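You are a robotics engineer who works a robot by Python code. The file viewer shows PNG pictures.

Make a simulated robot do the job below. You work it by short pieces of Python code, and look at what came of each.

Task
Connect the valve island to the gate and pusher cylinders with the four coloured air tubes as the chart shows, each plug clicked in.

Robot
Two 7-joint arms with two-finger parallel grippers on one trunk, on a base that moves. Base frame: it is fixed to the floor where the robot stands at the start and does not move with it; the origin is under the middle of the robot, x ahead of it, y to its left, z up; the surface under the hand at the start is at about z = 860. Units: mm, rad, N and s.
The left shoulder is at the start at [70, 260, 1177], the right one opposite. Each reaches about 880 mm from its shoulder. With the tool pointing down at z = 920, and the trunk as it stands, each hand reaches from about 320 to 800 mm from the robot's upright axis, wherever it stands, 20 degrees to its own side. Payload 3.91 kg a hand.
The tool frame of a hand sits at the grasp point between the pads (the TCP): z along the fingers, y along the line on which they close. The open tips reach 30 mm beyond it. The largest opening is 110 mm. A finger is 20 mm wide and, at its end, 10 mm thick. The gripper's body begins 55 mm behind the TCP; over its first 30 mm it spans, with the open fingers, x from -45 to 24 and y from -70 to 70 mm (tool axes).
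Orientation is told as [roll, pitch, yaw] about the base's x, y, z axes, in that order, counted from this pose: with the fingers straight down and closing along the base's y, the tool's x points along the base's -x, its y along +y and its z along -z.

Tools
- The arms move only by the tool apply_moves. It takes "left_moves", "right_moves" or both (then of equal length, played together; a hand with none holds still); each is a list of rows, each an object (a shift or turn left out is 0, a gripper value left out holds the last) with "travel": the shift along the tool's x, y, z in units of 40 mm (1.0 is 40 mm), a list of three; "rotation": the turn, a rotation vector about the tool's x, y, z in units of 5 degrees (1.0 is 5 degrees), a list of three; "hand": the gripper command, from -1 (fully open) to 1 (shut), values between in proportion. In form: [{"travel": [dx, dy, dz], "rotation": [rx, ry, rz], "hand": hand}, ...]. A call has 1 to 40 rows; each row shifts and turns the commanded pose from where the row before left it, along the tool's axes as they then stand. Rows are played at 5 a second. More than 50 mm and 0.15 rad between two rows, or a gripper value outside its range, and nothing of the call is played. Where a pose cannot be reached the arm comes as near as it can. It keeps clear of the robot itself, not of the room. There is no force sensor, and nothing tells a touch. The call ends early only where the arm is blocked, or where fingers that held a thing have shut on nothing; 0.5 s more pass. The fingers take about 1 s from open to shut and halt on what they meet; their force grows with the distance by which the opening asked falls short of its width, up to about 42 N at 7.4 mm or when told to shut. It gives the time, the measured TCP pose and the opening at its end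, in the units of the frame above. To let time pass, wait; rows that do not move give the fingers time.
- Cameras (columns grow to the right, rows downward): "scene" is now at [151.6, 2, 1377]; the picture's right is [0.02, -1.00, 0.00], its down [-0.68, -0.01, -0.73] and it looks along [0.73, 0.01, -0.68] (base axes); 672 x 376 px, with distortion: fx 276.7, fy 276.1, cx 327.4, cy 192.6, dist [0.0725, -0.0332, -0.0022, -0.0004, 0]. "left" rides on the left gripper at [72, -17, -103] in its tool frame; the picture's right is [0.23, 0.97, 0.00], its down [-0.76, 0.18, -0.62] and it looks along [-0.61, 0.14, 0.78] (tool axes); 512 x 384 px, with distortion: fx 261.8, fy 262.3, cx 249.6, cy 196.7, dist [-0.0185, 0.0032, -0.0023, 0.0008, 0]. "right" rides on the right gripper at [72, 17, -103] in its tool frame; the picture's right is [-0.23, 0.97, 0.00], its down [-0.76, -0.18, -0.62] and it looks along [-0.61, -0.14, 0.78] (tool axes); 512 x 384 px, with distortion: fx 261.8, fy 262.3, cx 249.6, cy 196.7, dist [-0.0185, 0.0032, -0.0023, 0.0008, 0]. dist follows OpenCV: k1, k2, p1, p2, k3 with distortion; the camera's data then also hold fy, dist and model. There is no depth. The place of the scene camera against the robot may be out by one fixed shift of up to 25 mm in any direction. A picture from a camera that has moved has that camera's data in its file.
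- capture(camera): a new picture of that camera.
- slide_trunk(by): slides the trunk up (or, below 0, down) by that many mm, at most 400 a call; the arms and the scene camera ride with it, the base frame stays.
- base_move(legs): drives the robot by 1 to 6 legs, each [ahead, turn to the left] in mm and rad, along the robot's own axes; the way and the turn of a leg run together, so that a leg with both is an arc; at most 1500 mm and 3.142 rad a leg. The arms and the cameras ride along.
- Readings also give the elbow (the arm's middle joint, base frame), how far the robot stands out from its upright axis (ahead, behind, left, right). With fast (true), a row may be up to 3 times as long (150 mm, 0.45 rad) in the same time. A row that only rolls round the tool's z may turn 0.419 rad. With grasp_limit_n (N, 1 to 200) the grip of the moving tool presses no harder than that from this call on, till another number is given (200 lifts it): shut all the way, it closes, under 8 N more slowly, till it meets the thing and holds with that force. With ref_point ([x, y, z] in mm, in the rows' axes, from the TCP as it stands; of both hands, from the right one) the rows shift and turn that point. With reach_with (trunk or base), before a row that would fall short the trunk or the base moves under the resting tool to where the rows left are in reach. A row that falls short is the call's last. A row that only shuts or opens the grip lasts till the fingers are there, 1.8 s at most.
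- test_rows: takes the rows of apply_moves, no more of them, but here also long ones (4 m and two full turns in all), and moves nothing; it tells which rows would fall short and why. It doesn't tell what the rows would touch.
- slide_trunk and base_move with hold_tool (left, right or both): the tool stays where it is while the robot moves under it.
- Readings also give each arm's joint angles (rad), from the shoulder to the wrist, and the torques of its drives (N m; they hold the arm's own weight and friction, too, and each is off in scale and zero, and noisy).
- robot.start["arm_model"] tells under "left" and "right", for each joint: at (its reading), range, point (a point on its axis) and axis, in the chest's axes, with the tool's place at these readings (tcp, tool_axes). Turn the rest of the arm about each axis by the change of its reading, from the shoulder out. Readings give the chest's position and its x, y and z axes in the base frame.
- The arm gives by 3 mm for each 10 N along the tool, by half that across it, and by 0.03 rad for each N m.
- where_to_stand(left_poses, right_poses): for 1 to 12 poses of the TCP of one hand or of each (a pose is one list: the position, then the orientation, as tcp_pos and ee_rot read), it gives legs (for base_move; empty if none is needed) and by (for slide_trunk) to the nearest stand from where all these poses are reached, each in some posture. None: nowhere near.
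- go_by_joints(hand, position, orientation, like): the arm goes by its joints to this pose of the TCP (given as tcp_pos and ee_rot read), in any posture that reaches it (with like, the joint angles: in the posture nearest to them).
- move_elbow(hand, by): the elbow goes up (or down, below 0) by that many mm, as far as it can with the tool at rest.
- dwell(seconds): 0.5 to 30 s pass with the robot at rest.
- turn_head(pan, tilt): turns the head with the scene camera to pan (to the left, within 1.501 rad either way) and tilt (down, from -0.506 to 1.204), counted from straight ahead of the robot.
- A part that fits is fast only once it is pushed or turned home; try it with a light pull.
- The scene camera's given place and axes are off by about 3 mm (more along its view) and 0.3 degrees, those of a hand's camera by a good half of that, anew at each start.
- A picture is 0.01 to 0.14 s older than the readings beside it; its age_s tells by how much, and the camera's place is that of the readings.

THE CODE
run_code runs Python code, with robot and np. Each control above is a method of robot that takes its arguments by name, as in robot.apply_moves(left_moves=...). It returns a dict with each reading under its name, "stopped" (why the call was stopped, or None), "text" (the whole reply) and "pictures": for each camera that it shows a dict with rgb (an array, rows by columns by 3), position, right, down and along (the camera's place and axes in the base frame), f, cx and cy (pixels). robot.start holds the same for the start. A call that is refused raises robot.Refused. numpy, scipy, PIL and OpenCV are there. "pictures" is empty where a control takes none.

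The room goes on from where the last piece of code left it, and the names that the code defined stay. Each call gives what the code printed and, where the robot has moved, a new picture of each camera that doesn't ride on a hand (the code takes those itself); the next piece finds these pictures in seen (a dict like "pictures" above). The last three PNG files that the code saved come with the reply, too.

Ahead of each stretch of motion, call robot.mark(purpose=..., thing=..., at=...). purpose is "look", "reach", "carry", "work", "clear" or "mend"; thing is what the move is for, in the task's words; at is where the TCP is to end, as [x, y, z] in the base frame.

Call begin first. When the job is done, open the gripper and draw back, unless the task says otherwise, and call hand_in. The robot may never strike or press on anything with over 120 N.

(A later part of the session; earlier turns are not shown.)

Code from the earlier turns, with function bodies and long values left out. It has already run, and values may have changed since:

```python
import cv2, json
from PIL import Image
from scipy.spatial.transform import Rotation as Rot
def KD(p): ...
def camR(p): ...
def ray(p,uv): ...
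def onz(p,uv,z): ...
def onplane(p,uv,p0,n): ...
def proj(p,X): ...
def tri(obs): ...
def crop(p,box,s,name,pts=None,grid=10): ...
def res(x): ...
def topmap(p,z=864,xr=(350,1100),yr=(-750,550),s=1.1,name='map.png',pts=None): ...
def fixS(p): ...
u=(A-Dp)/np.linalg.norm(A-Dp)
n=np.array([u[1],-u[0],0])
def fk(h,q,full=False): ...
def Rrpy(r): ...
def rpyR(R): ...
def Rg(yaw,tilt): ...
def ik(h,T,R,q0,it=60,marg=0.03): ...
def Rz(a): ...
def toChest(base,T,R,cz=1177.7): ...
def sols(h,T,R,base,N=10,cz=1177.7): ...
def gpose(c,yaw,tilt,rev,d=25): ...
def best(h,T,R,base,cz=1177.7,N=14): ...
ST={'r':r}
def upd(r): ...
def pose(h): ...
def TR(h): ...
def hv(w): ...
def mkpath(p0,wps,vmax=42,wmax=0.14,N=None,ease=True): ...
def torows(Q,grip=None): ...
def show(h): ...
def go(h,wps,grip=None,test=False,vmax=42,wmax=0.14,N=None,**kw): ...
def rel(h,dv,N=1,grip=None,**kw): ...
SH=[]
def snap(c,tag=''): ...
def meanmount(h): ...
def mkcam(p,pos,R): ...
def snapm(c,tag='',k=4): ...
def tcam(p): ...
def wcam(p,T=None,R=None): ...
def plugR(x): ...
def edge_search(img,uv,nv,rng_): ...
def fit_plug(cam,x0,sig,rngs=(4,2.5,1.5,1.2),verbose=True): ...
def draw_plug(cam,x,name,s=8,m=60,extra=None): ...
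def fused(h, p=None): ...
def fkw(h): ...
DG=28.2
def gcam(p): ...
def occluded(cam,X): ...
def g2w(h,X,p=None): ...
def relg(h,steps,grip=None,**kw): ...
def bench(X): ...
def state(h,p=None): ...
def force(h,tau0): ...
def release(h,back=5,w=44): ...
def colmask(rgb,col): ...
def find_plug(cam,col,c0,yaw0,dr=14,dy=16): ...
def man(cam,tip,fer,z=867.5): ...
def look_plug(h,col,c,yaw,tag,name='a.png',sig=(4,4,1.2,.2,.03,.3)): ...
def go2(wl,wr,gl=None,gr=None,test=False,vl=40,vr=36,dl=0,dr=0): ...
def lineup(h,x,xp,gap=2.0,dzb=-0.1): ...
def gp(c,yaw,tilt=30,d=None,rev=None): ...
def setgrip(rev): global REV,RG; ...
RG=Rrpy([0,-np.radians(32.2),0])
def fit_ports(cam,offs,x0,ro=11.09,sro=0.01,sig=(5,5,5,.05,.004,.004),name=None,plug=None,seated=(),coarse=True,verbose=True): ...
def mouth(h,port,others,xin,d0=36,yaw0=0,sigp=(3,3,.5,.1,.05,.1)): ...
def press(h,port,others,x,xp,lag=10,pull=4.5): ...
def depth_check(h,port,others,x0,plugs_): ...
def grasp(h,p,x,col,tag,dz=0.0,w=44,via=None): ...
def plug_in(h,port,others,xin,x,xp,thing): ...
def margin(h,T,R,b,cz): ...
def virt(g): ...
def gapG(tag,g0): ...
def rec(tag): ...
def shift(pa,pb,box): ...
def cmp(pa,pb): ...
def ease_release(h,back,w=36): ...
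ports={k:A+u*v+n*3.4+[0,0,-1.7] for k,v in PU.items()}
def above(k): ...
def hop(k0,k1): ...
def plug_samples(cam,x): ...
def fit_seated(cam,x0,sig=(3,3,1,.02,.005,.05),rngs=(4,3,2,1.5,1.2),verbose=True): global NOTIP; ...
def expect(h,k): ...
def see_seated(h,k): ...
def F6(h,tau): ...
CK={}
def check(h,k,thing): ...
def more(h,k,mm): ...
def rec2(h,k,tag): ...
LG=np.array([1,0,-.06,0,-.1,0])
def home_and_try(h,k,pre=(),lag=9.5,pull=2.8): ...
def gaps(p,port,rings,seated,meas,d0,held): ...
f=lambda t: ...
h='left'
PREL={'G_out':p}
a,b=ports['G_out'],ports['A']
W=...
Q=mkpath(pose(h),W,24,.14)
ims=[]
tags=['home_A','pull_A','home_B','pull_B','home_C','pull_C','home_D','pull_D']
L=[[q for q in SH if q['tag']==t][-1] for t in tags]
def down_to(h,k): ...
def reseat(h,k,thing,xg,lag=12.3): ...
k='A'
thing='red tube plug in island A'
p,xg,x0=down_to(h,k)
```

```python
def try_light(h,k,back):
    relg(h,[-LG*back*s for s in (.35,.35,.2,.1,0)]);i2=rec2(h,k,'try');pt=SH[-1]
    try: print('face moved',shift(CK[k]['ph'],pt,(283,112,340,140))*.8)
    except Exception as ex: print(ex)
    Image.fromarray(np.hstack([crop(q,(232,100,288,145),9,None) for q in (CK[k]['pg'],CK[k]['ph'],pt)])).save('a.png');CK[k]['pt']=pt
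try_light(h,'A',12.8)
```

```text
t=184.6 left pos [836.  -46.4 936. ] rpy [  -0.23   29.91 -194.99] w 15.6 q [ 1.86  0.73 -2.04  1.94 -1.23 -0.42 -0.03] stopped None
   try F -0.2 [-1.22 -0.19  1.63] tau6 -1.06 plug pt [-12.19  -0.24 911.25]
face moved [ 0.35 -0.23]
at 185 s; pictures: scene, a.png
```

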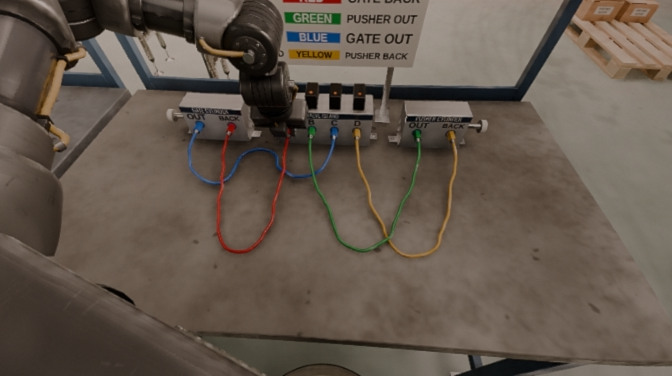

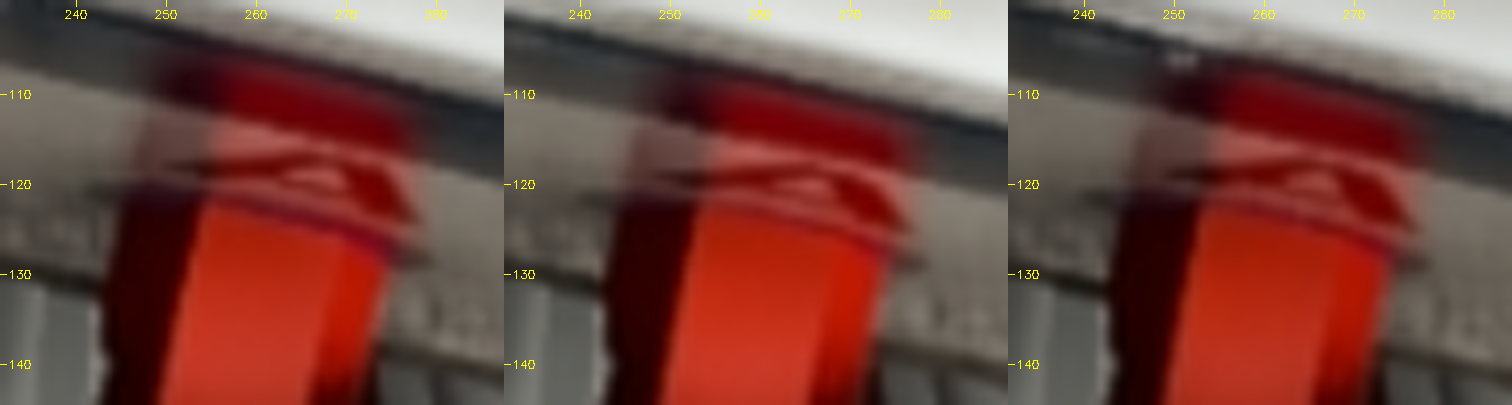

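```python
robot.mark(purpose='clear',thing='red tube plug in island A',at=[float(v) for v in pose(h)[:3]])
upd(robot.apply_moves(left_moves=[{'hand':hv(36)}]));show(h)
PREL['A']=snapm(h,'rel_A')
def hop2(k0,k1):
    a,b=ports[k0],ports[k1];return [gp(a-n*20+(b-a)*.04+[0,0,22],-375),gp((a+b)/2-n*23+[0,0,31],-375),gp(b-n*20+[0,0,22],-375)]
k='B';thing='green tube plug in island B'
W=hop2('A','B')
for q in mkpath(pose(h),W,20,.14):
    R=Rot.from_euler('xyz',q[3:]).as_matrix()@np.diag([-1,1,-1]);print(np.round(bench(q[:3]+R[:,2]*DG),1))
robot.mark(purpose='mend',thing=thing,at=[float(v) for v in gp(ports[k]-n*15,-375)[:3]])
go(h,W,grip=36,vmax=20)
def down_to(h,k):
    p,xg,x0=see_seated(h,k);d=xg[:3]-[1.2,0,0];d[2]=x0[2]+.8
    assert abs(d[1])<5 and abs(d[0])<12
    relg(h,[d*[.4,.7,.35],d*[.4,.3,.45],d*[.2,0,.2]])
    p,xg,x0=see_seated(h,k);return p,xg,x0
p,xg,x0=down_to(h,k);print(xg,x0)
crop(p,(130,70,400,220),5,'a.png')
```

```text
t=185.1 left pos [834.1 -46.3 937.3] rpy [  -0.06   29.97 -194.99] w 36.4 q [ 1.86  0.73 -2.04  1.95 -1.23 -0.42 -0.02] stopped None
[-13.7  -1.  912.9]
[-14.7  -1.4 922.7]
[-18.8 -10.9 937.1]
[-19.5 -30.3 940.2]
[-17.9 -49.2 935.2]
[-16.6 -56.  931.3]
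t=186.5 left pos [817.9 -97.5 953.5] rpy [  -0.23   29.91 -194.99] w 36.4 q [ 1.92  0.56 -2.09  1.89 -1.22 -0.35  0.09] stopped None
plug [  5.4   -1.61 -21.12] ypr [-0.63 -0.09  0.57] n 61 med px 0.17 sd [0.06 0.09 0.5  0.27 0.28 0.54]
   expected [  5.74  -0.72 -19.3 ] [ 0.05 -0.05]
t=187.5 left pos [ 821.3 -101.3  934.2] rpy [  -0.23   29.91 -194.99] w 36.4 q [ 1.88  0.55 -2.1   1.86 -1.19 -0.37  0.07] stopped None
plug [ 1.52  0.6  -2.74] ypr [-0.79 -0.26  0.51] n 62 med px 0.12 sd [0.05 0.07 0.38 0.25 0.32 0.48]
   expected [ 1.78  0.99 -1.34] [-0.02 -0.11]
[ 1.52  0.6  -2.04 -0.01 -0.    0.01] [ 1.78  0.99 -1.34 -0.   -0.    0.  ]
at 188 s; pictures: scene, a.png
```

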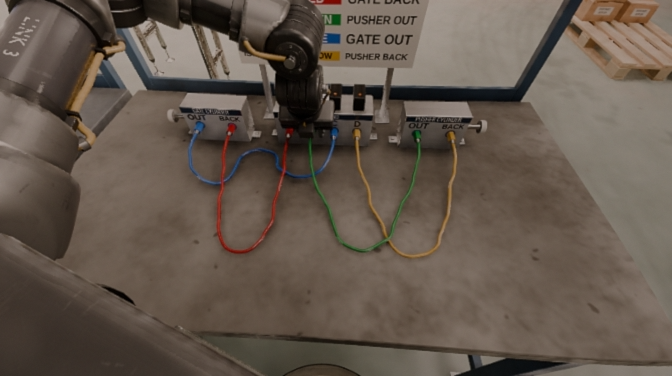

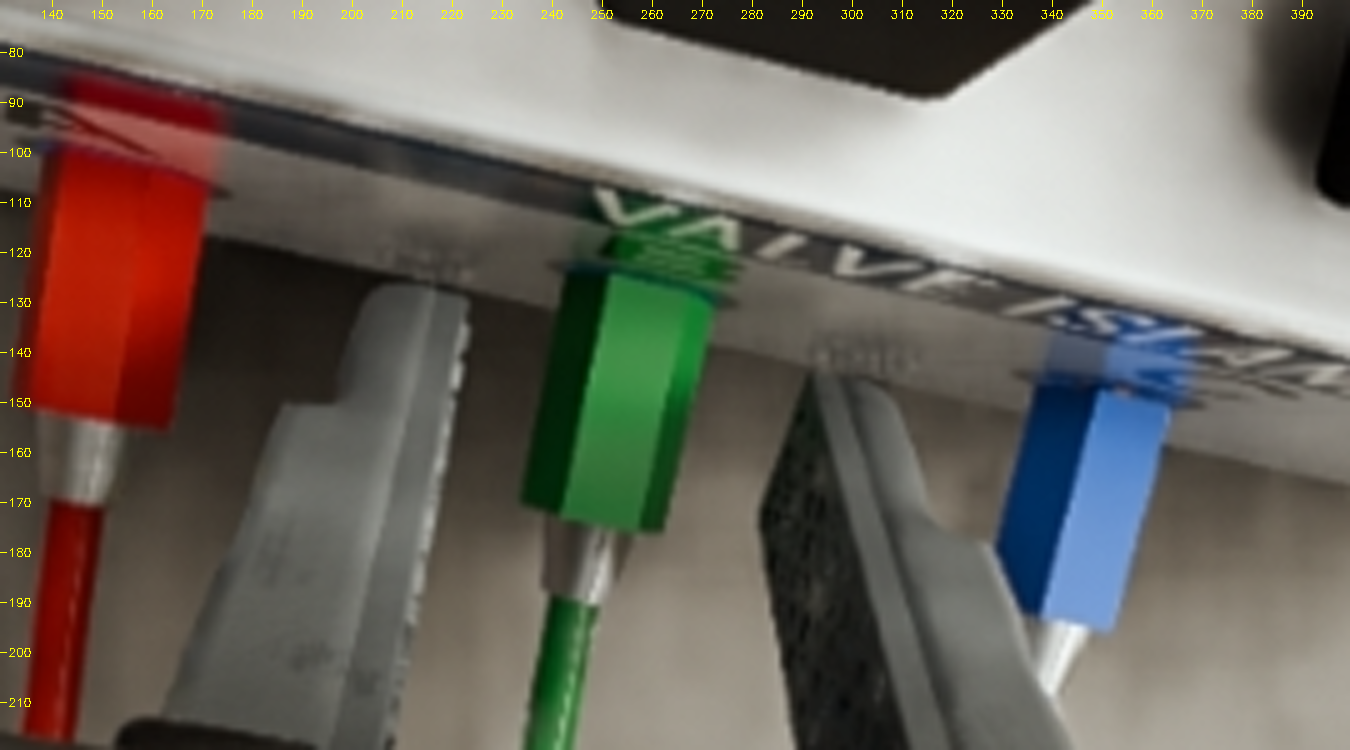

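```python
xg_=xg.copy();xg_[1]=0;xg_[2]=0
if reseat(h,'B',thing,xg_,lag=11):
    try_light(h,'B',11.5)
```

```text
t=188.3 left pos [ 821.4 -101.3  934.2] rpy [  -0.23   29.91 -194.99] w 15.4 q [ 1.88  0.55 -2.1   1.86 -1.19 -0.37  0.07] stopped None
F after grip [-0.03 -0.38 -2.28]
   grip F -0.7 [-0.01 -0.19 -1.14] tau6 -0.99 plug pt [-11.53 -56.99 910.64]
t=189.4 left pos [ 822.2 -100.8  936.6] rpy [  -0.57   29.28 -195.56] w 15.4 q [ 1.87  0.56 -2.09  1.84 -1.19 -0.36  0.04] stopped None
   home F 27.2 [26.82 -0.91  0.74] tau6 -6.41 plug pt [-11.89 -57.31 911.67]
face moved [-0.46  0.74]
t=190.6 left pos [ 821.9 -100.7  936.2] rpy [  -0.11   30.02 -194.99] w 15.4 q [ 1.87  0.56 -2.09  1.87 -1.2  -0.38  0.07] stopped None
   try F -2.9 [-2.66  0.3  -0.42] tau6 -0.53 plug pt [-11.8  -57.04 911.68]
face moved [ 0.55 -0.53]
at 191 s; pictures: scene, a.png
```

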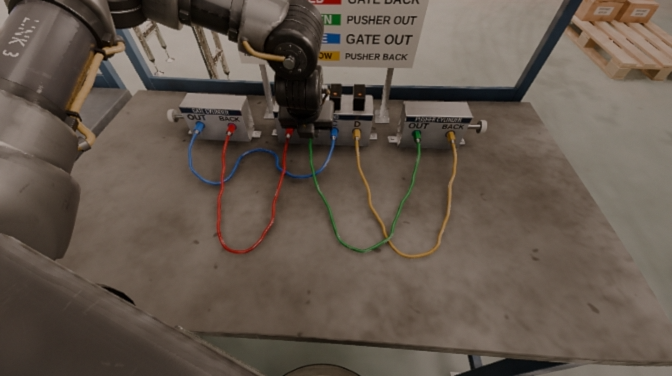

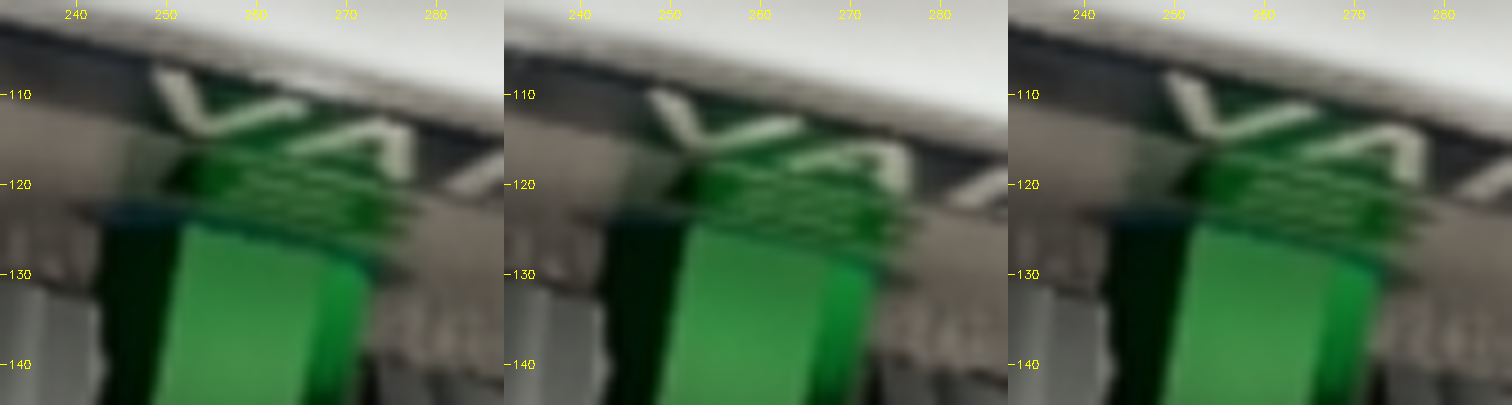

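```python
robot.mark(purpose='clear',thing='green tube plug in island B',at=[float(v) for v in pose(h)[:3]])
upd(robot.apply_moves(left_moves=[{'travel':[float(v) for v in RG.T@np.array([1.3,0,-.3])/40]},{'hand':hv(36)}]));show(h)
PREL['B']=snapm(h,'rel_B')
k='C';thing='blue tube plug in island C'
W=hop2('B','C')
robot.mark(purpose='mend',thing=thing,at=[float(v) for v in gp(ports[k]-n*15,-375)[:3]])
go(h,W,grip=36,vmax=20)
p,xg,x0=down_to(h,k);print(xg,x0)
crop(p,(130,70,400,220),5,'a.png')
```

```text
t=191.4 left pos [ 821.1 -100.9  936.6] rpy [  -0.11   30.02 -194.87] w 36.5 q [ 1.87  0.56 -2.09  1.87 -1.2  -0.38  0.07] stopped None
t=193.1 left pos [ 803.5 -151.8  953.3] rpy [  -0.11   30.02 -194.87] w 36.5 q [ 1.9   0.41 -2.06  1.79 -1.23 -0.31  0.14] stopped None
plug [  4.91  -1.45 -20.66] ypr [-0.79  0.13 -0.9 ] n 63 med px 0.13 sd [0.06 0.08 0.47 0.27 0.28 0.53]
   expected [  6.13  -1.22 -19.85] [-0.16  0.12]
t=194.2 left pos [ 805.  -154.4  935.3] rpy [  -0.06   30.02 -195.45] w 36.5 q [ 1.86  0.41 -2.07  1.76 -1.21 -0.34  0.12] stopped None
plug [ 1.86  0.15 -1.97] ypr [-0.26 -0.05 -0.85] n 62 med px 0.09 sd [0.05 0.07 0.36 0.23 0.29 0.43]
   expected [ 3.46  0.93 -1.63] [0.37 0.04]
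[ 1.86  0.15 -1.8  -0.   -0.   -0.01] [ 3.46  0.93 -1.63  0.01  0.    0.  ]
at 194 s; pictures: scene, a.png
```

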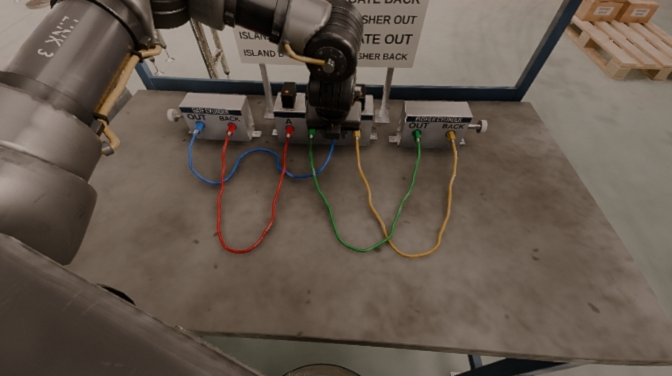

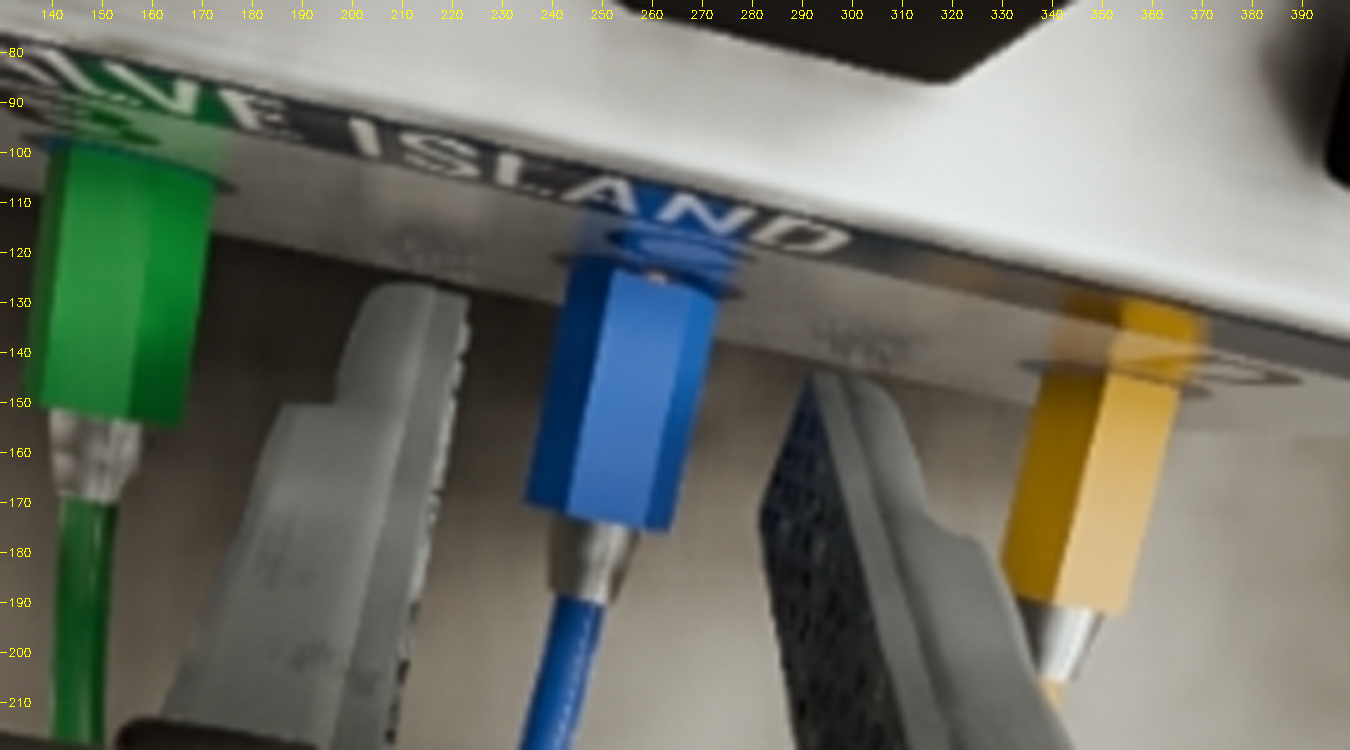

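```python
xg_=xg.copy();xg_[1]=0;xg_[2]=0
if reseat(h,'C',thing,xg_,lag=12):
    try_light(h,'C',12.0)
```

```text
t=195.0 left pos [ 805.  -154.9  934.9] rpy [  -0.06   30.02 -195.45] w 15.3 q [ 1.85  0.41 -2.07  1.76 -1.21 -0.34  0.12] stopped None
F after grip [-0.65  0.59  1.5 ]
   grip F 0.2 [-0.33  0.3   0.75] tau6 -1.07 plug pt [ -13.16 -113.39  910.58]
t=196.2 left pos [ 807.3 -154.3  934.8] rpy [  -0.34   29.91 -195.68] w 15.3 q [ 1.85  0.41 -2.07  1.74 -1.2  -0.33  0.09] stopped None
   home F 28.2 [27.66 -2.11  1.38] tau6 -6.61 plug pt [ -11.14 -112.4   910.48]
face moved [-0.24  1.54]
t=197.2 left pos [ 807.1 -154.2  934.5] rpy [   0.06   30.19 -195.27] w 15.3 q [ 1.85  0.41 -2.07  1.76 -1.21 -0.34  0.12] stopped None
   try F -2.0 [-1.26 -0.74 -1.12] tau6 -0.74 plug pt [ -12.14 -113.    910.41]
face moved [ 0.52 -0.26]
at 197 s; pictures: scene, a.png
```

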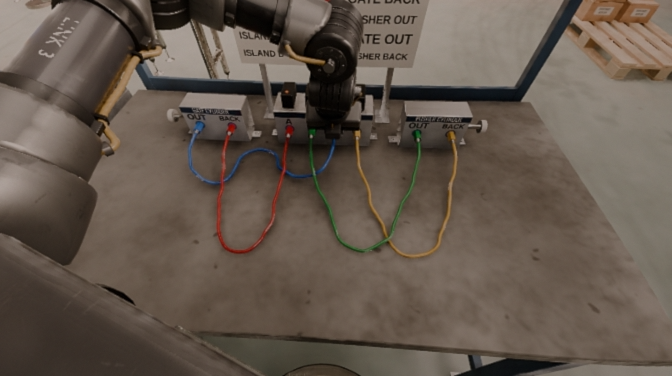

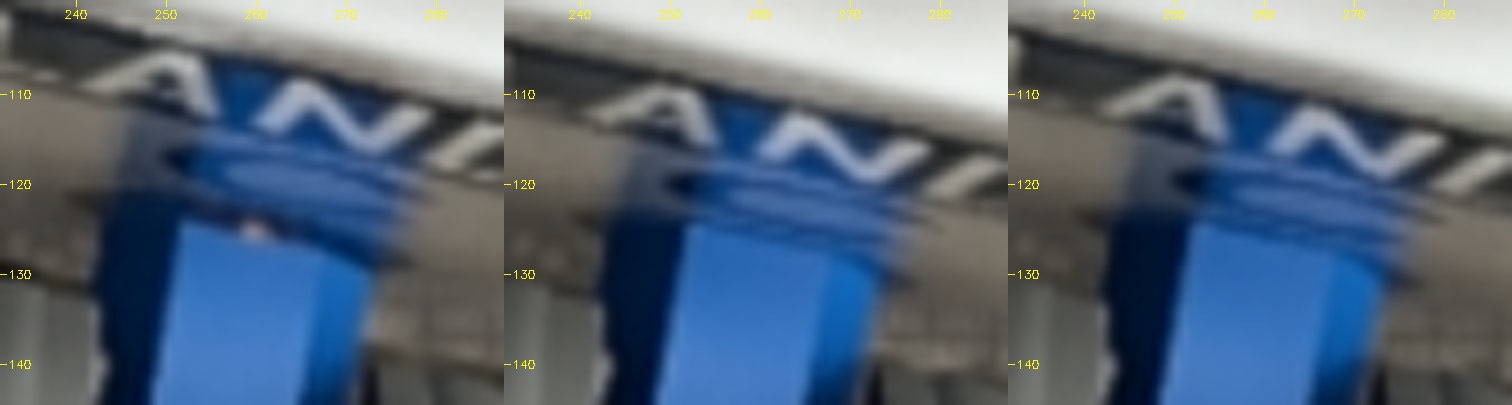

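```python
robot.mark(purpose='clear',thing='blue tube plug in island C',at=[float(v) for v in pose(h)[:3]])
upd(robot.apply_moves(left_moves=[{'hand':hv(36)}]));show(h)
PREL['C']=p=snapm(h,'rel_C',k=8)
crop(p,(0,50,400,220),4,'a.png')
tags=['home2_Pback','pull_Pback','rel_Pback','home_P_out','pull_P_out','rel_Gback']
L=[[q for q in SH if q['tag']==t][-1] for t in tags];print([q['cam'] for q in L])
Image.fromarray(np.vstack([np.hstack([crop(q,(230,100,290,150) if q['cam']=='left' else (215,100,275,150),9,None) for q in L[i:i+3]]) for i in (0,3)])).save('b.png')
```

```text
t=198.0 left pos [ 805.6 -155.6  934.9] rpy [   0.     29.62 -195.1 ] w 36.1 q [ 1.85  0.41 -2.07  1.76 -1.21 -0.33  0.11] stopped None
['right', 'right', 'right', 'left', 'left', 'left']
at 198 s; pictures: scene, a.png, b.png
```

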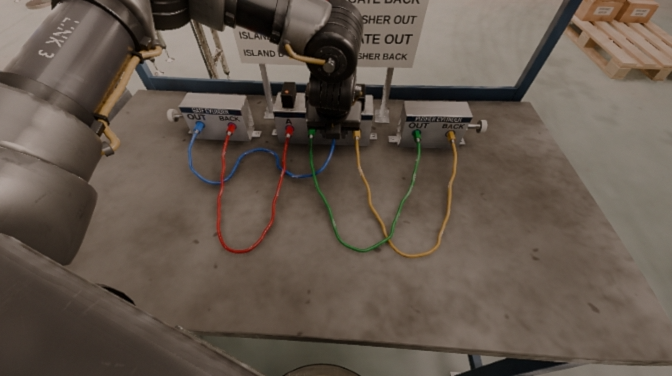

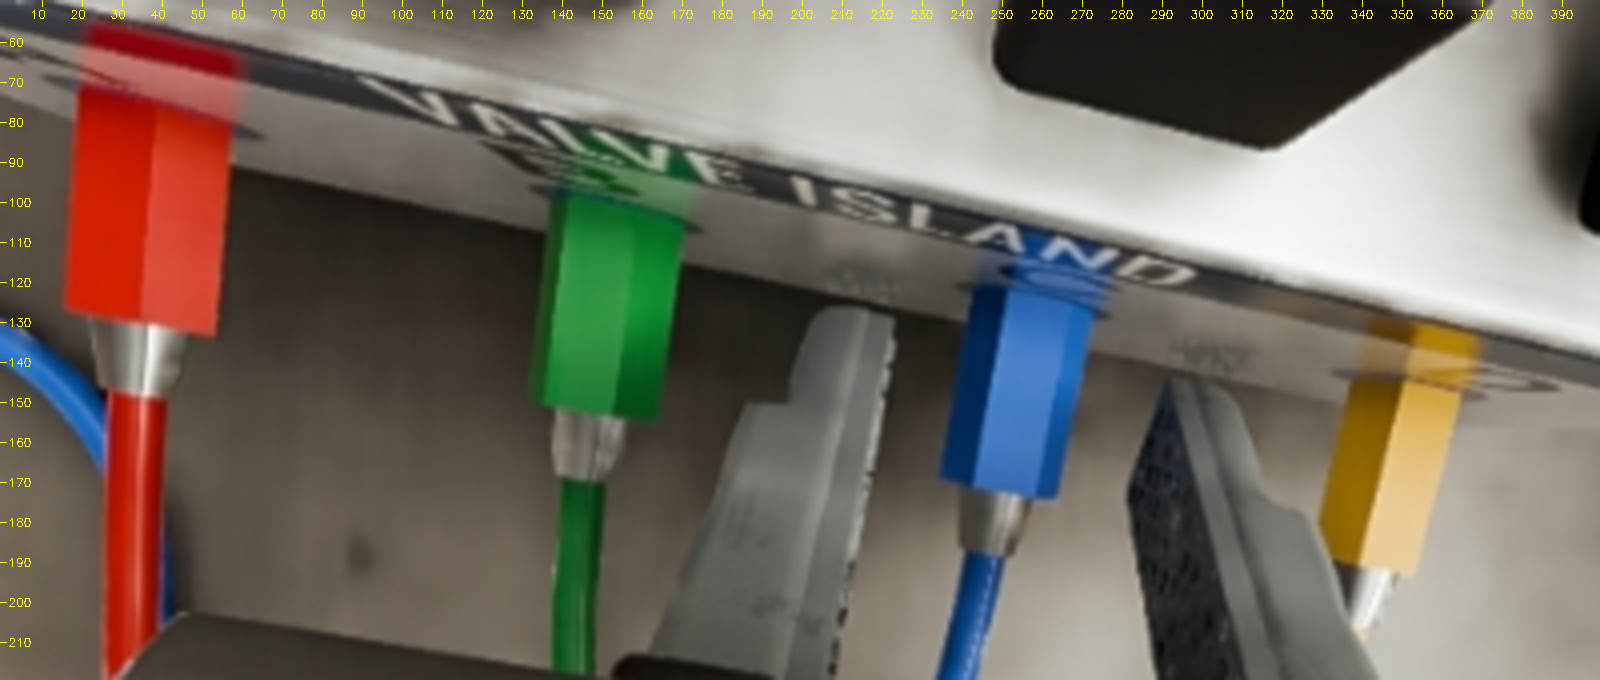

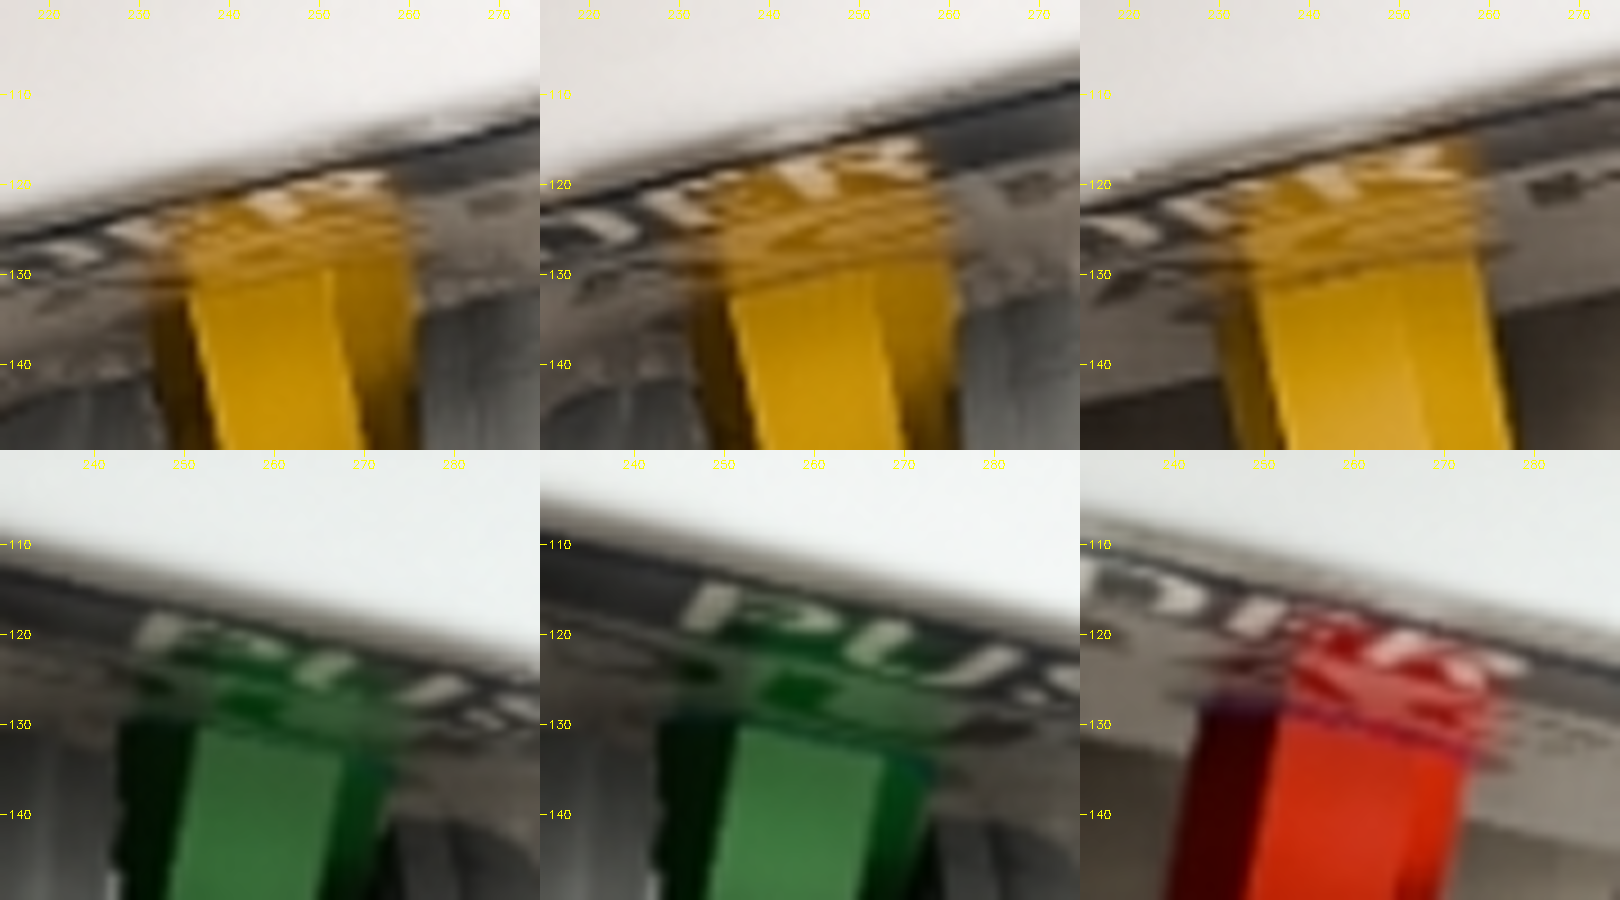

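```python
a,b=ports['C'],ports['P_out']
W=[gp(a-n*20+(b-a)*.012+[0,0,22],-375),gp(a+(b-a)*.25-n*25+[0,0,37],-375),gp(a+(b-a)*.8-n*24+[0,0,33],-375),gp(b-n*21+[0,0,24],-375)]
for q in mkpath(pose(h),W,24,.14)[:5]:
    R=Rot.from_euler('xyz',q[3:]).as_matrix()@np.diag([-1,1,-1]);print(np.round(bench(q[:3]+R[:,2]*DG),1))
t=go(h,W,grip=36,vmax=24,test=True)
```

```text
[ -13.1 -114.   910.4]
[ -14.5 -113.9  921.8]
[ -19.4 -124.1  939. ]
[ -20.9 -146.2  944.8]
[ -21.9 -169.   946.3]
11 rows: every row is in reach
at 198 s; pictures: scene
```

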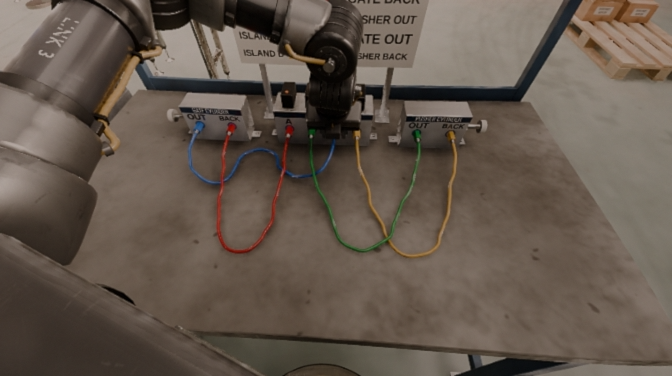

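```python
k='P_out';thing='green tube plug in pusher OUT'
robot.mark(purpose='look',thing=thing,at=[float(v) for v in W[-1][:3]])
go(h,W,grip=36,vmax=24)
p=snapm(h,'pusher',k=10)
for k_ in ('D','P_out','P_back'):
    x0=expect(h,k_);xg=fit_seated(gcam(p),x0+[0,-.8,-1,0,0,0],sig=(3,3,.3,.02,.005,.3));print(k_,'expected',x0[:3],'diff',xg[:3]-x0[:3])
crop(p,(215,85,405,205),8,'a.png');Image.fromarray(p['rgb']).save('b.png')
```

```text
t=200.7 left pos [ 748.9 -349.1  956.1] rpy [   0.06   30.25 -195.22] w 36.1 q [ 1.8  -0.13 -2.03  1.08 -1.24 -0.1   0.02] stopped None
plug [  6.33 141.29 -22.29] ypr [-1.03  0.16 46.92] n 16 med px 0.22 sd [0.25 0.86 1.21 1.76 0.28 2.16]
D expected [  7.23 147.82 -22.17] diff [-0.9  -6.54 -0.12]
plug [  6.15   0.15 -23.4 ] ypr [-0.53  0.06 -0.18] n 61 med px 0.12 sd [0.06 0.07 0.33 0.26 0.31 0.52]
P_out expected [  7.54   1.32 -22.18] diff [-1.4  -1.17 -1.23]
plug [  5.71 -81.13 -23.12] ypr [-0.22  0.16 -3.32] n 44 med px 0.1 sd [0.08 0.2  0.28 0.36 0.28 0.92]
P_back expected [  7.72 -78.68 -22.19] diff [-2.   -2.46 -0.94]
at 201 s; pictures: scene, a.png, b.png
```

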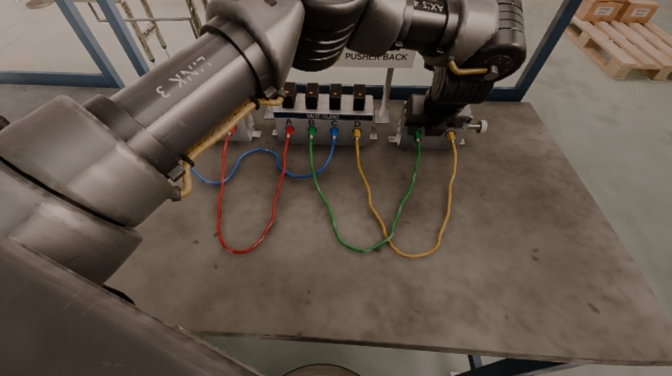

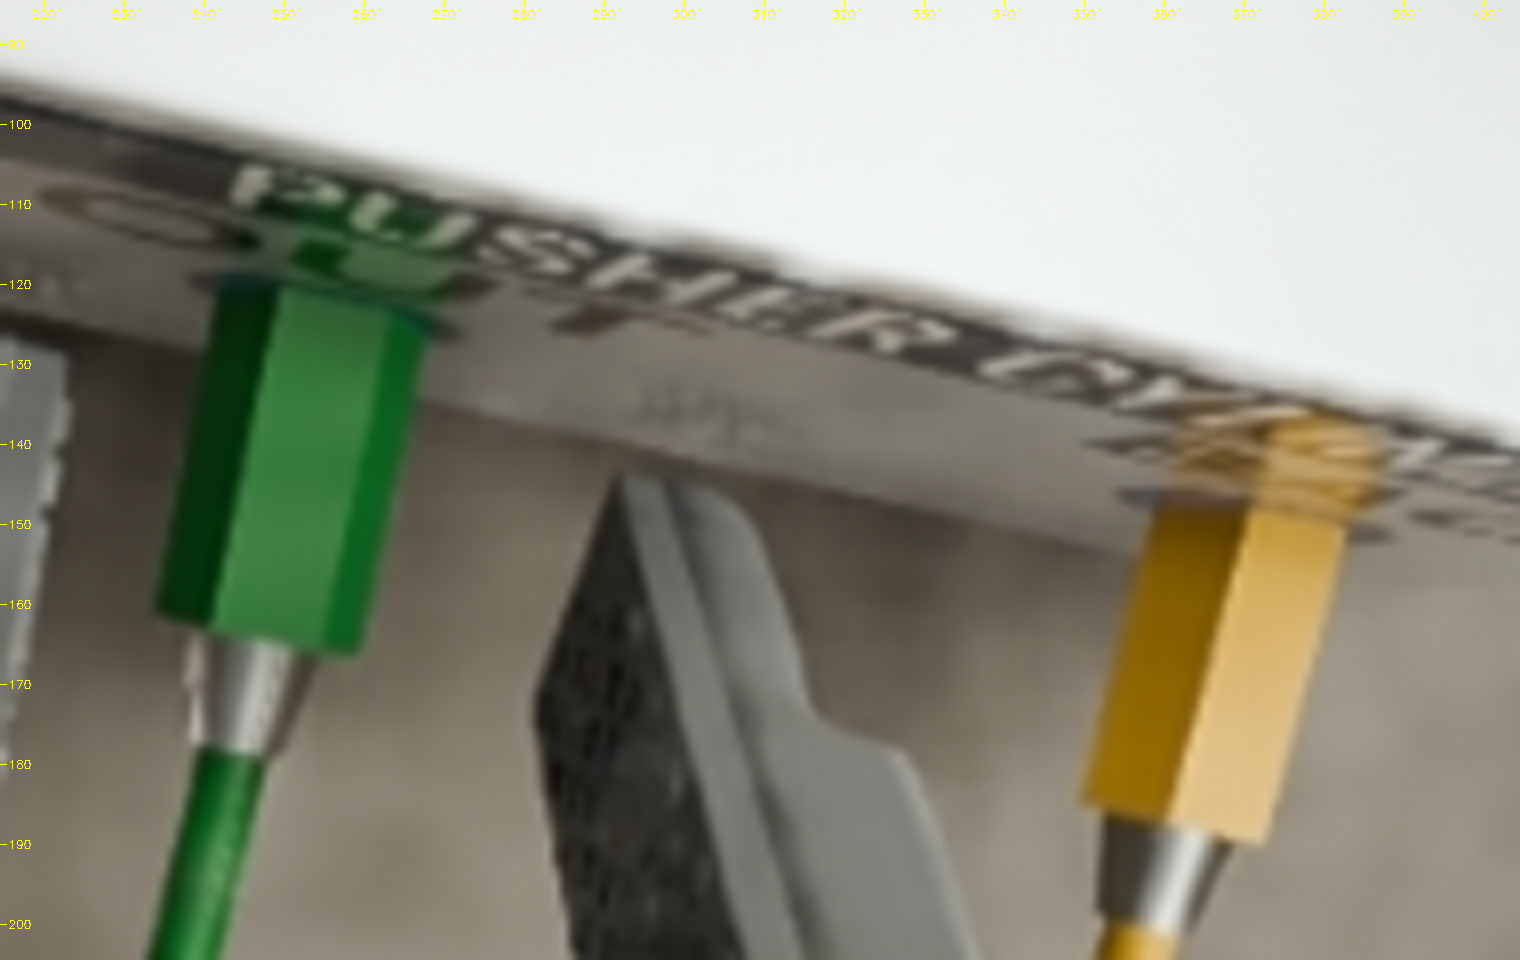

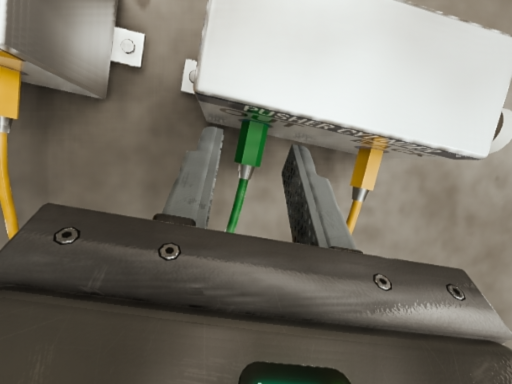

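```python
def gapmap(p,x0,label):
    cam=gcam(p);x=fit_seated(cam,np.array(x0,float),sig=(3,3,1,.02,.005,.3),verbose=False)
    s=16;xs=np.arange(19,7,-1/s);ys=np.arange(15,-15,-1/s)
    X,Y=np.meshgrid(xs,ys,indexing='ij');c,s_=np.cos(x[3]),np.sin(x[3])
    P=np.stack([x[0]+c*X-s_*Y,x[1]+s_*X+c*Y,np.full_like(X,x[2])],-1)
    uv=proj(cam,P.reshape(-1,3)).reshape(*X.shape,2).astype(np.float32)
    im=cv2.remap(np.ascontiguousarray(cam['rgb']),uv[...,0],uv[...,1],cv2.INTER_CUBIC)
    out=[]
    for sg in (1,-1):
        m=(ys*sg>10.2)&(ys*sg<11.4);pr=im[:,m,0].astype(float).mean(1);w=(xs>11.3)&(xs<15.2)
        bg=np.percentile(pr[w],85);dk=np.clip(bg-pr[w]-.3*(bg-pr[w].min()),0,None);out.append((xs[w]*dk).sum()/dk.sum())
    print(label,'plug',np.round(x[:3],1),'ring x',np.round(out,2),'mean',round(np.mean(out),2))
    im=im.copy();r=int((19-13)*s);cv2.line(im,(0,r),(30,r),(255,255,0),1);cv2.line(im,(450,r),(480,r),(255,255,0),1);cv2.putText(im,label,(5,185),cv2.FONT_HERSHEY_SIMPLEX,.5,(255,255,0),1);return im
tg=lambda t,i=-1:[q for q in SH if q['tag']==t][i]
I=[gapmap(SH[129],[2.5,-.4,-1,0,0,0],'G_out before'),gapmap(PREL['G_out'],[-1,0,-1.5,0,0,0],'G_out after'),gapmap(PREL['G_out'],[-1.3,-80.5,-1.5,0,0,0],'G_back'),
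   gapmap(tg('island'),[6.1,.2,-24.6,0,0,0],'A before'),gapmap(PREL['A'],[3,0,-2,0,0,0],'A after'),gapmap(tg('rel_Gback'),[0,0,0,0,0,0],'G_back rel'),
   gapmap(tg('see_B'),[1.5,.6,-2.5,0,0,0],'B before'),gapmap(PREL['B'],[1.5,0,-3,0,0,0],'B after'),gapmap(PREL['C'],[2.5,-56,-2,0,0,0],'D'),
   gapmap(tg('see_C'),[1.9,.1,-2,0,0,0],'C before'),gapmap(PREL['C'],[2.5,0,-2,0,0,0],'C after'),gapmap(tg('see_C',-2),[4.9,-1.4,-20.6,0,0,0],'C before hi'),
   gapmap(tg('pusher'),[6.1,.1,-23.4,0,0,0],'P_out'),gapmap(tg('pusher'),[5.7,-81,-23,0,0,0],'P_back'),gapmap(tg('rel_Pback'),[0,0,0,0,0,0],'P_back rel')]
Image.fromarray(np.vstack([np.hstack(I[i:i+3]) for i in range(0,15,3)])).save('a.png')
```

```text
G_out before plug [ 2.5 -0.4 -1.2] ring x [14.61 14.73] mean 14.67
G_out after plug [-1.1 -0.1 -1.7] ring x [13.51 13.48] mean 13.49
G_back plug [ -1.6 -79.1   1.4] ring x [12.8  13.62] mean 13.21
A before plug [  6.1   0.2 -25.2] ring x [13.67 13.57] mean 13.62
A after plug [ 4.1 -0.1 -3.5] ring x [12.95 13.26] mean 13.1
G_back rel plug [-0.8 -0.1 -2.4] ring x [13.67 13.79] mean 13.73
B before plug [ 1.5  0.6 -2.8] ring x [13.38 13.87] mean 13.62
B after plug [ 1.6 -0.1 -3. ] ring x [13.37 13.5 ] mean 13.43
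D plug [  2.  -56.   -1.9] ring x [13.31 14.34] mean 13.82
C before plug [ 1.9  0.1 -2. ] ring x [13.87 14.48] mean 14.17
C after plug [ 2.6  0.4 -1.9] ring x [13.11 13.45] mean 13.28
C before hi plug [  4.9  -1.5 -20.8] ring x [13.94 14.45] mean 14.19
P_out plug [  6.2   0.2 -23. ] ring x [13.09 13.58] mean 13.34
P_back plug [  5.7 -81.  -22.9] ring x [13.02 14.32] mean 13.67
P_back rel plug [-0.1  0.8 -1.4] ring x [13.9  13.04] mean 13.47
at 201 s; pictures: a.png
```

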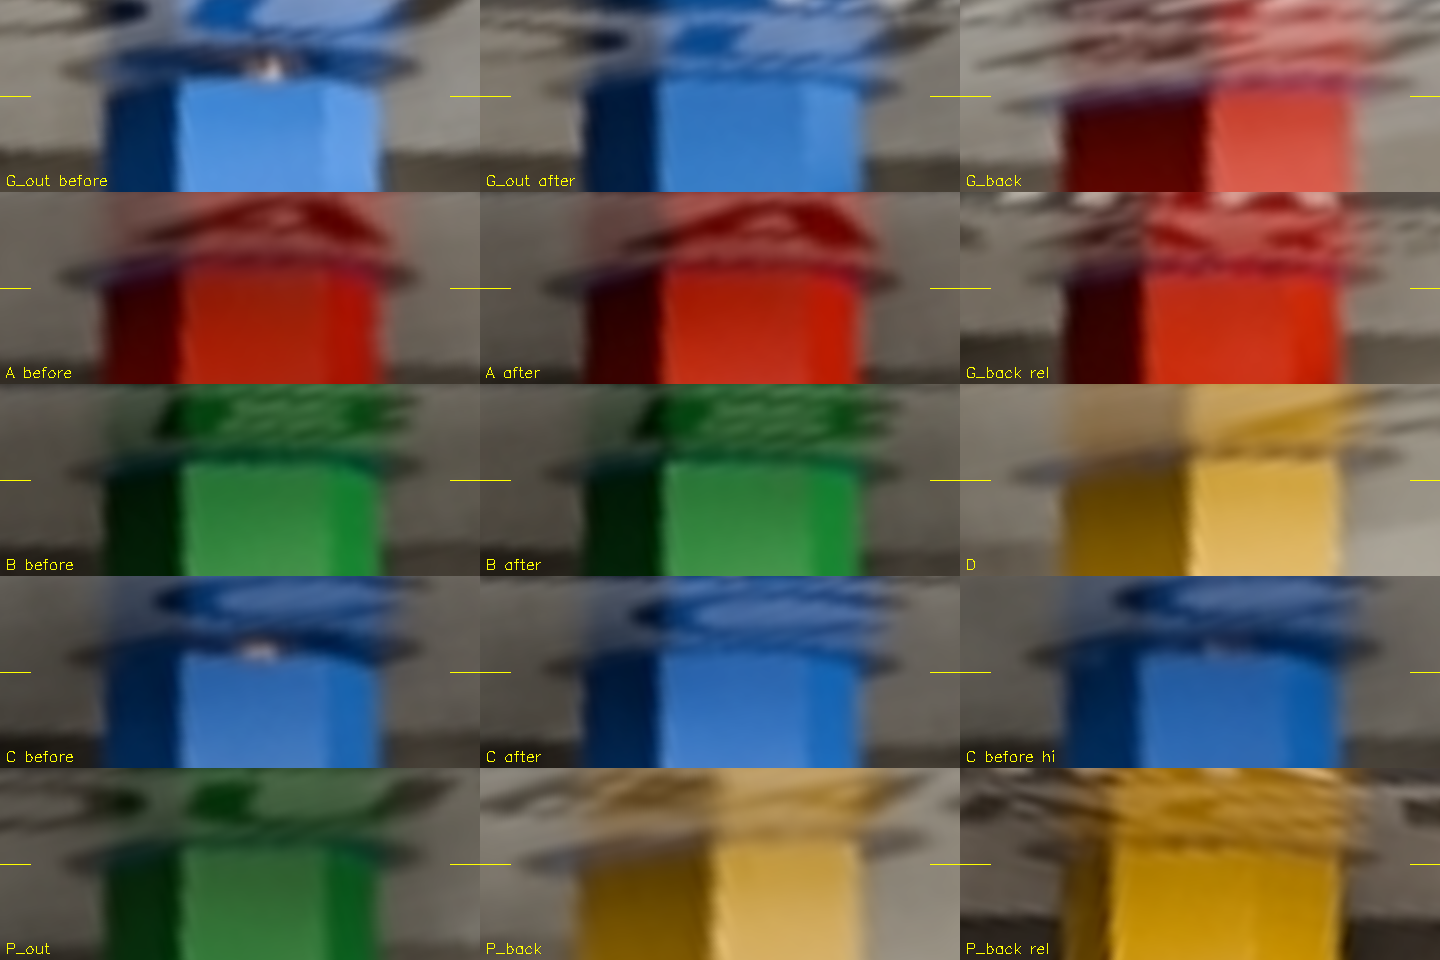

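```python
I=[gapmap(tg('see_C',-2),[5.6,-57.5,-20.6,0,0,0],'D from C hi'),gapmap(tg('see_B'),[1.2,-112,-2,0,0,0],'D from B'),gapmap(tg('see_B',-2),[5,-114,-20.5,0,0,0],'D from B hi'),
   gapmap(PREL['B'],[1.3,-112.5,-2.5,0,0,0],'D from B rel'),gapmap(tg('island'),[4.7,-169,-23,0,0,0],'D from A hi'),gapmap(tg('island'),[4.5,-112.5,-23,0,0,0],'C before from A hi'),
   gapmap(tg('see_B',-2),[4.5,-57.6,-20.8,0,0,0],'C before from B hi'),gapmap(tg('see_B'),[.6,-55.5,-2.4,0,0,0],'C before from B'),gapmap(PREL['A'],[2.6,-112.5,-2.4,0,0,0],'C before from A')]
Image.fromarray(np.vstack([np.hstack(I[i:i+3]) for i in range(0,9,3)])).save('a.png')
b=ports['P_out']
W=[gp(b-n*55+u*25+[0,0,70],-375),gp(b-n*130+u*220+[0,0,130],-375),gp(b-n*190+u*520+[0,0,150],-375)]
print([np.round(w[:3]) for w in W])
t=go(h,W,grip=60,test=True)
```

```text
D from C hi plug [  5.2 -58.9 -22.1] ring x [13.25 14.33] mean 13.79
D from B plug [   0.9 -112.6   -2. ] ring x [12.81 14.33] mean 13.57
D from B hi plug [   4.6 -114.1  -19.1] ring x [12.83 14.45] mean 13.64
D from B rel plug [   0.7 -112.9   -2. ] ring x [12.76 14.55] mean 13.66
D from A hi plug [   4.7 -168.5  -22.2] ring x [12.06 14.62] mean 13.34
C before from A hi plug [   4.4 -111.8  -22.2] ring x [13.28 14.78] mean 14.03
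C before from B hi plug [  4.6 -58.2 -20.6] ring x [13.48 14.72] mean 14.1
C before from B plug [  0.7 -55.7  -1.9] ring x [13.48 14.68] mean 14.08
C before from A plug [   3.  -107.3    3.8] ring x [12.11 13.84] mean 12.98
[array([ 723., -315., 1004.]), array([ 701., -107., 1064.]), array([ 721.,  198., 1084.])]
16 rows: left hand would fall short: row 11, 12, 13, 14, 15, 16 (row 11: joint 3, 4 at its end (1 is at the shoulder); short by 16.0 mm and 0.017 rad; the last pose is in reach with the trunk moved by -50.0 mm; with reach_with the robot looks for a place from which the rows are in reach)
at 201 s; pictures: scene, a.png
```

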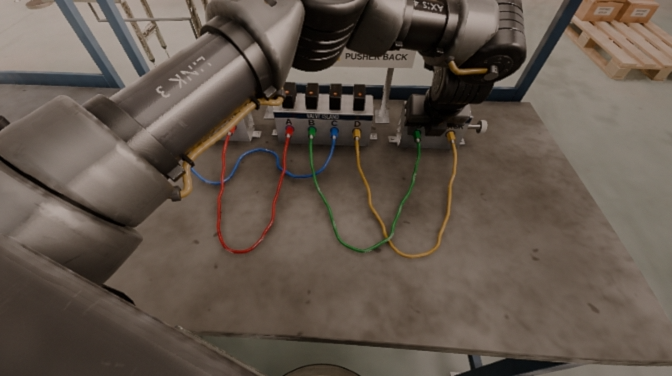

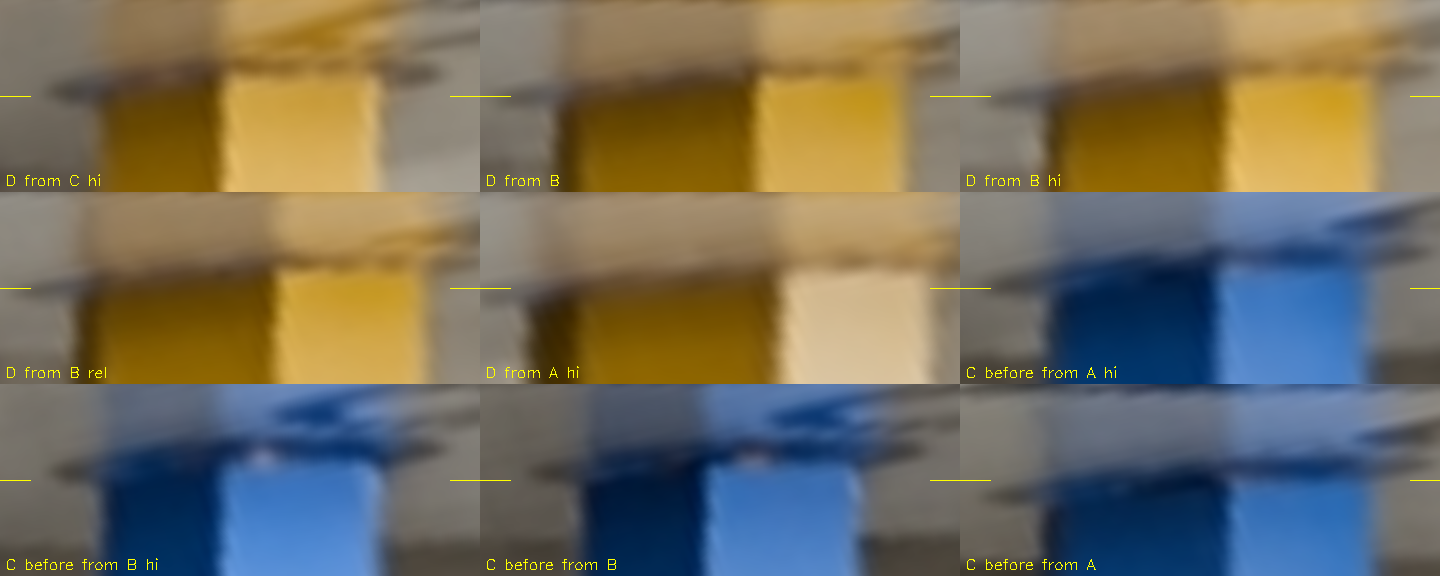

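```python
for W in ([gp(b-n*55+u*12+[0,0,70],-375),gp(b-n*170+u*90+[0,0,140],-375)],
          [gp(b-n*55+u*20+[0,0,70],-375),gp(b-n*150+u*190+[0,0,130],-375)]):
    print([np.round(w[:3]) for w in W]);t=go(h,W,grip=110,test=True)
```

```text
[array([ 719., -328., 1004.]), array([ 628., -222., 1074.])]
7 rows: every row is in reach
[array([ 721., -320., 1004.]), array([ 674., -131., 1064.])]
8 rows: every row is in reach
at 201 s; pictures: scene
```

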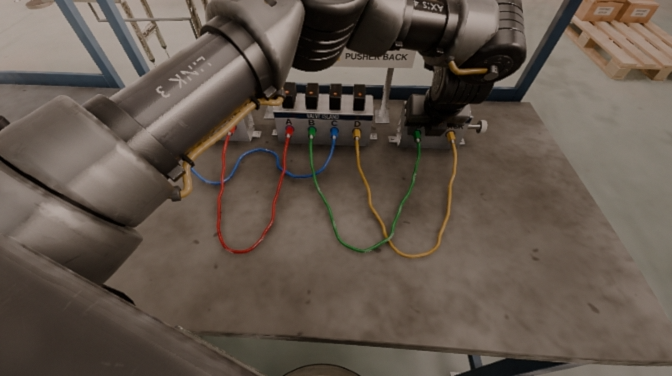

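```python
robot.mark(purpose='clear',thing='air tubes',at=[float(v) for v in W[-1][:3]])
go(h,W,grip=110)
show('right')
p=snapm(h,'final',k=6);crop(p,(0,0,512,260),3,'a.png',grid=0)
ps=snapm('scene','final',k=6);crop(ps,(140,0,540,280),3,'b.png',grid=0)
```

```text
t=202.8 left pos [ 675.  -128.9 1065.2] rpy [  -0.17   30.08 -194.82] w 109.3 q [ 2.31  0.26 -2.08  2.23 -1.25 -0.02  0.66] stopped None
t=202.8 right pos [ 315.1 -604.2 1034.1] rpy [ -0.06  29.74 118.83] w 44.5 q [ 2.35  0.96 -2.27  2.28 -1.32 -0.22  0.09] stopped None
at 203 s; pictures: scene, a.png, b.png
```

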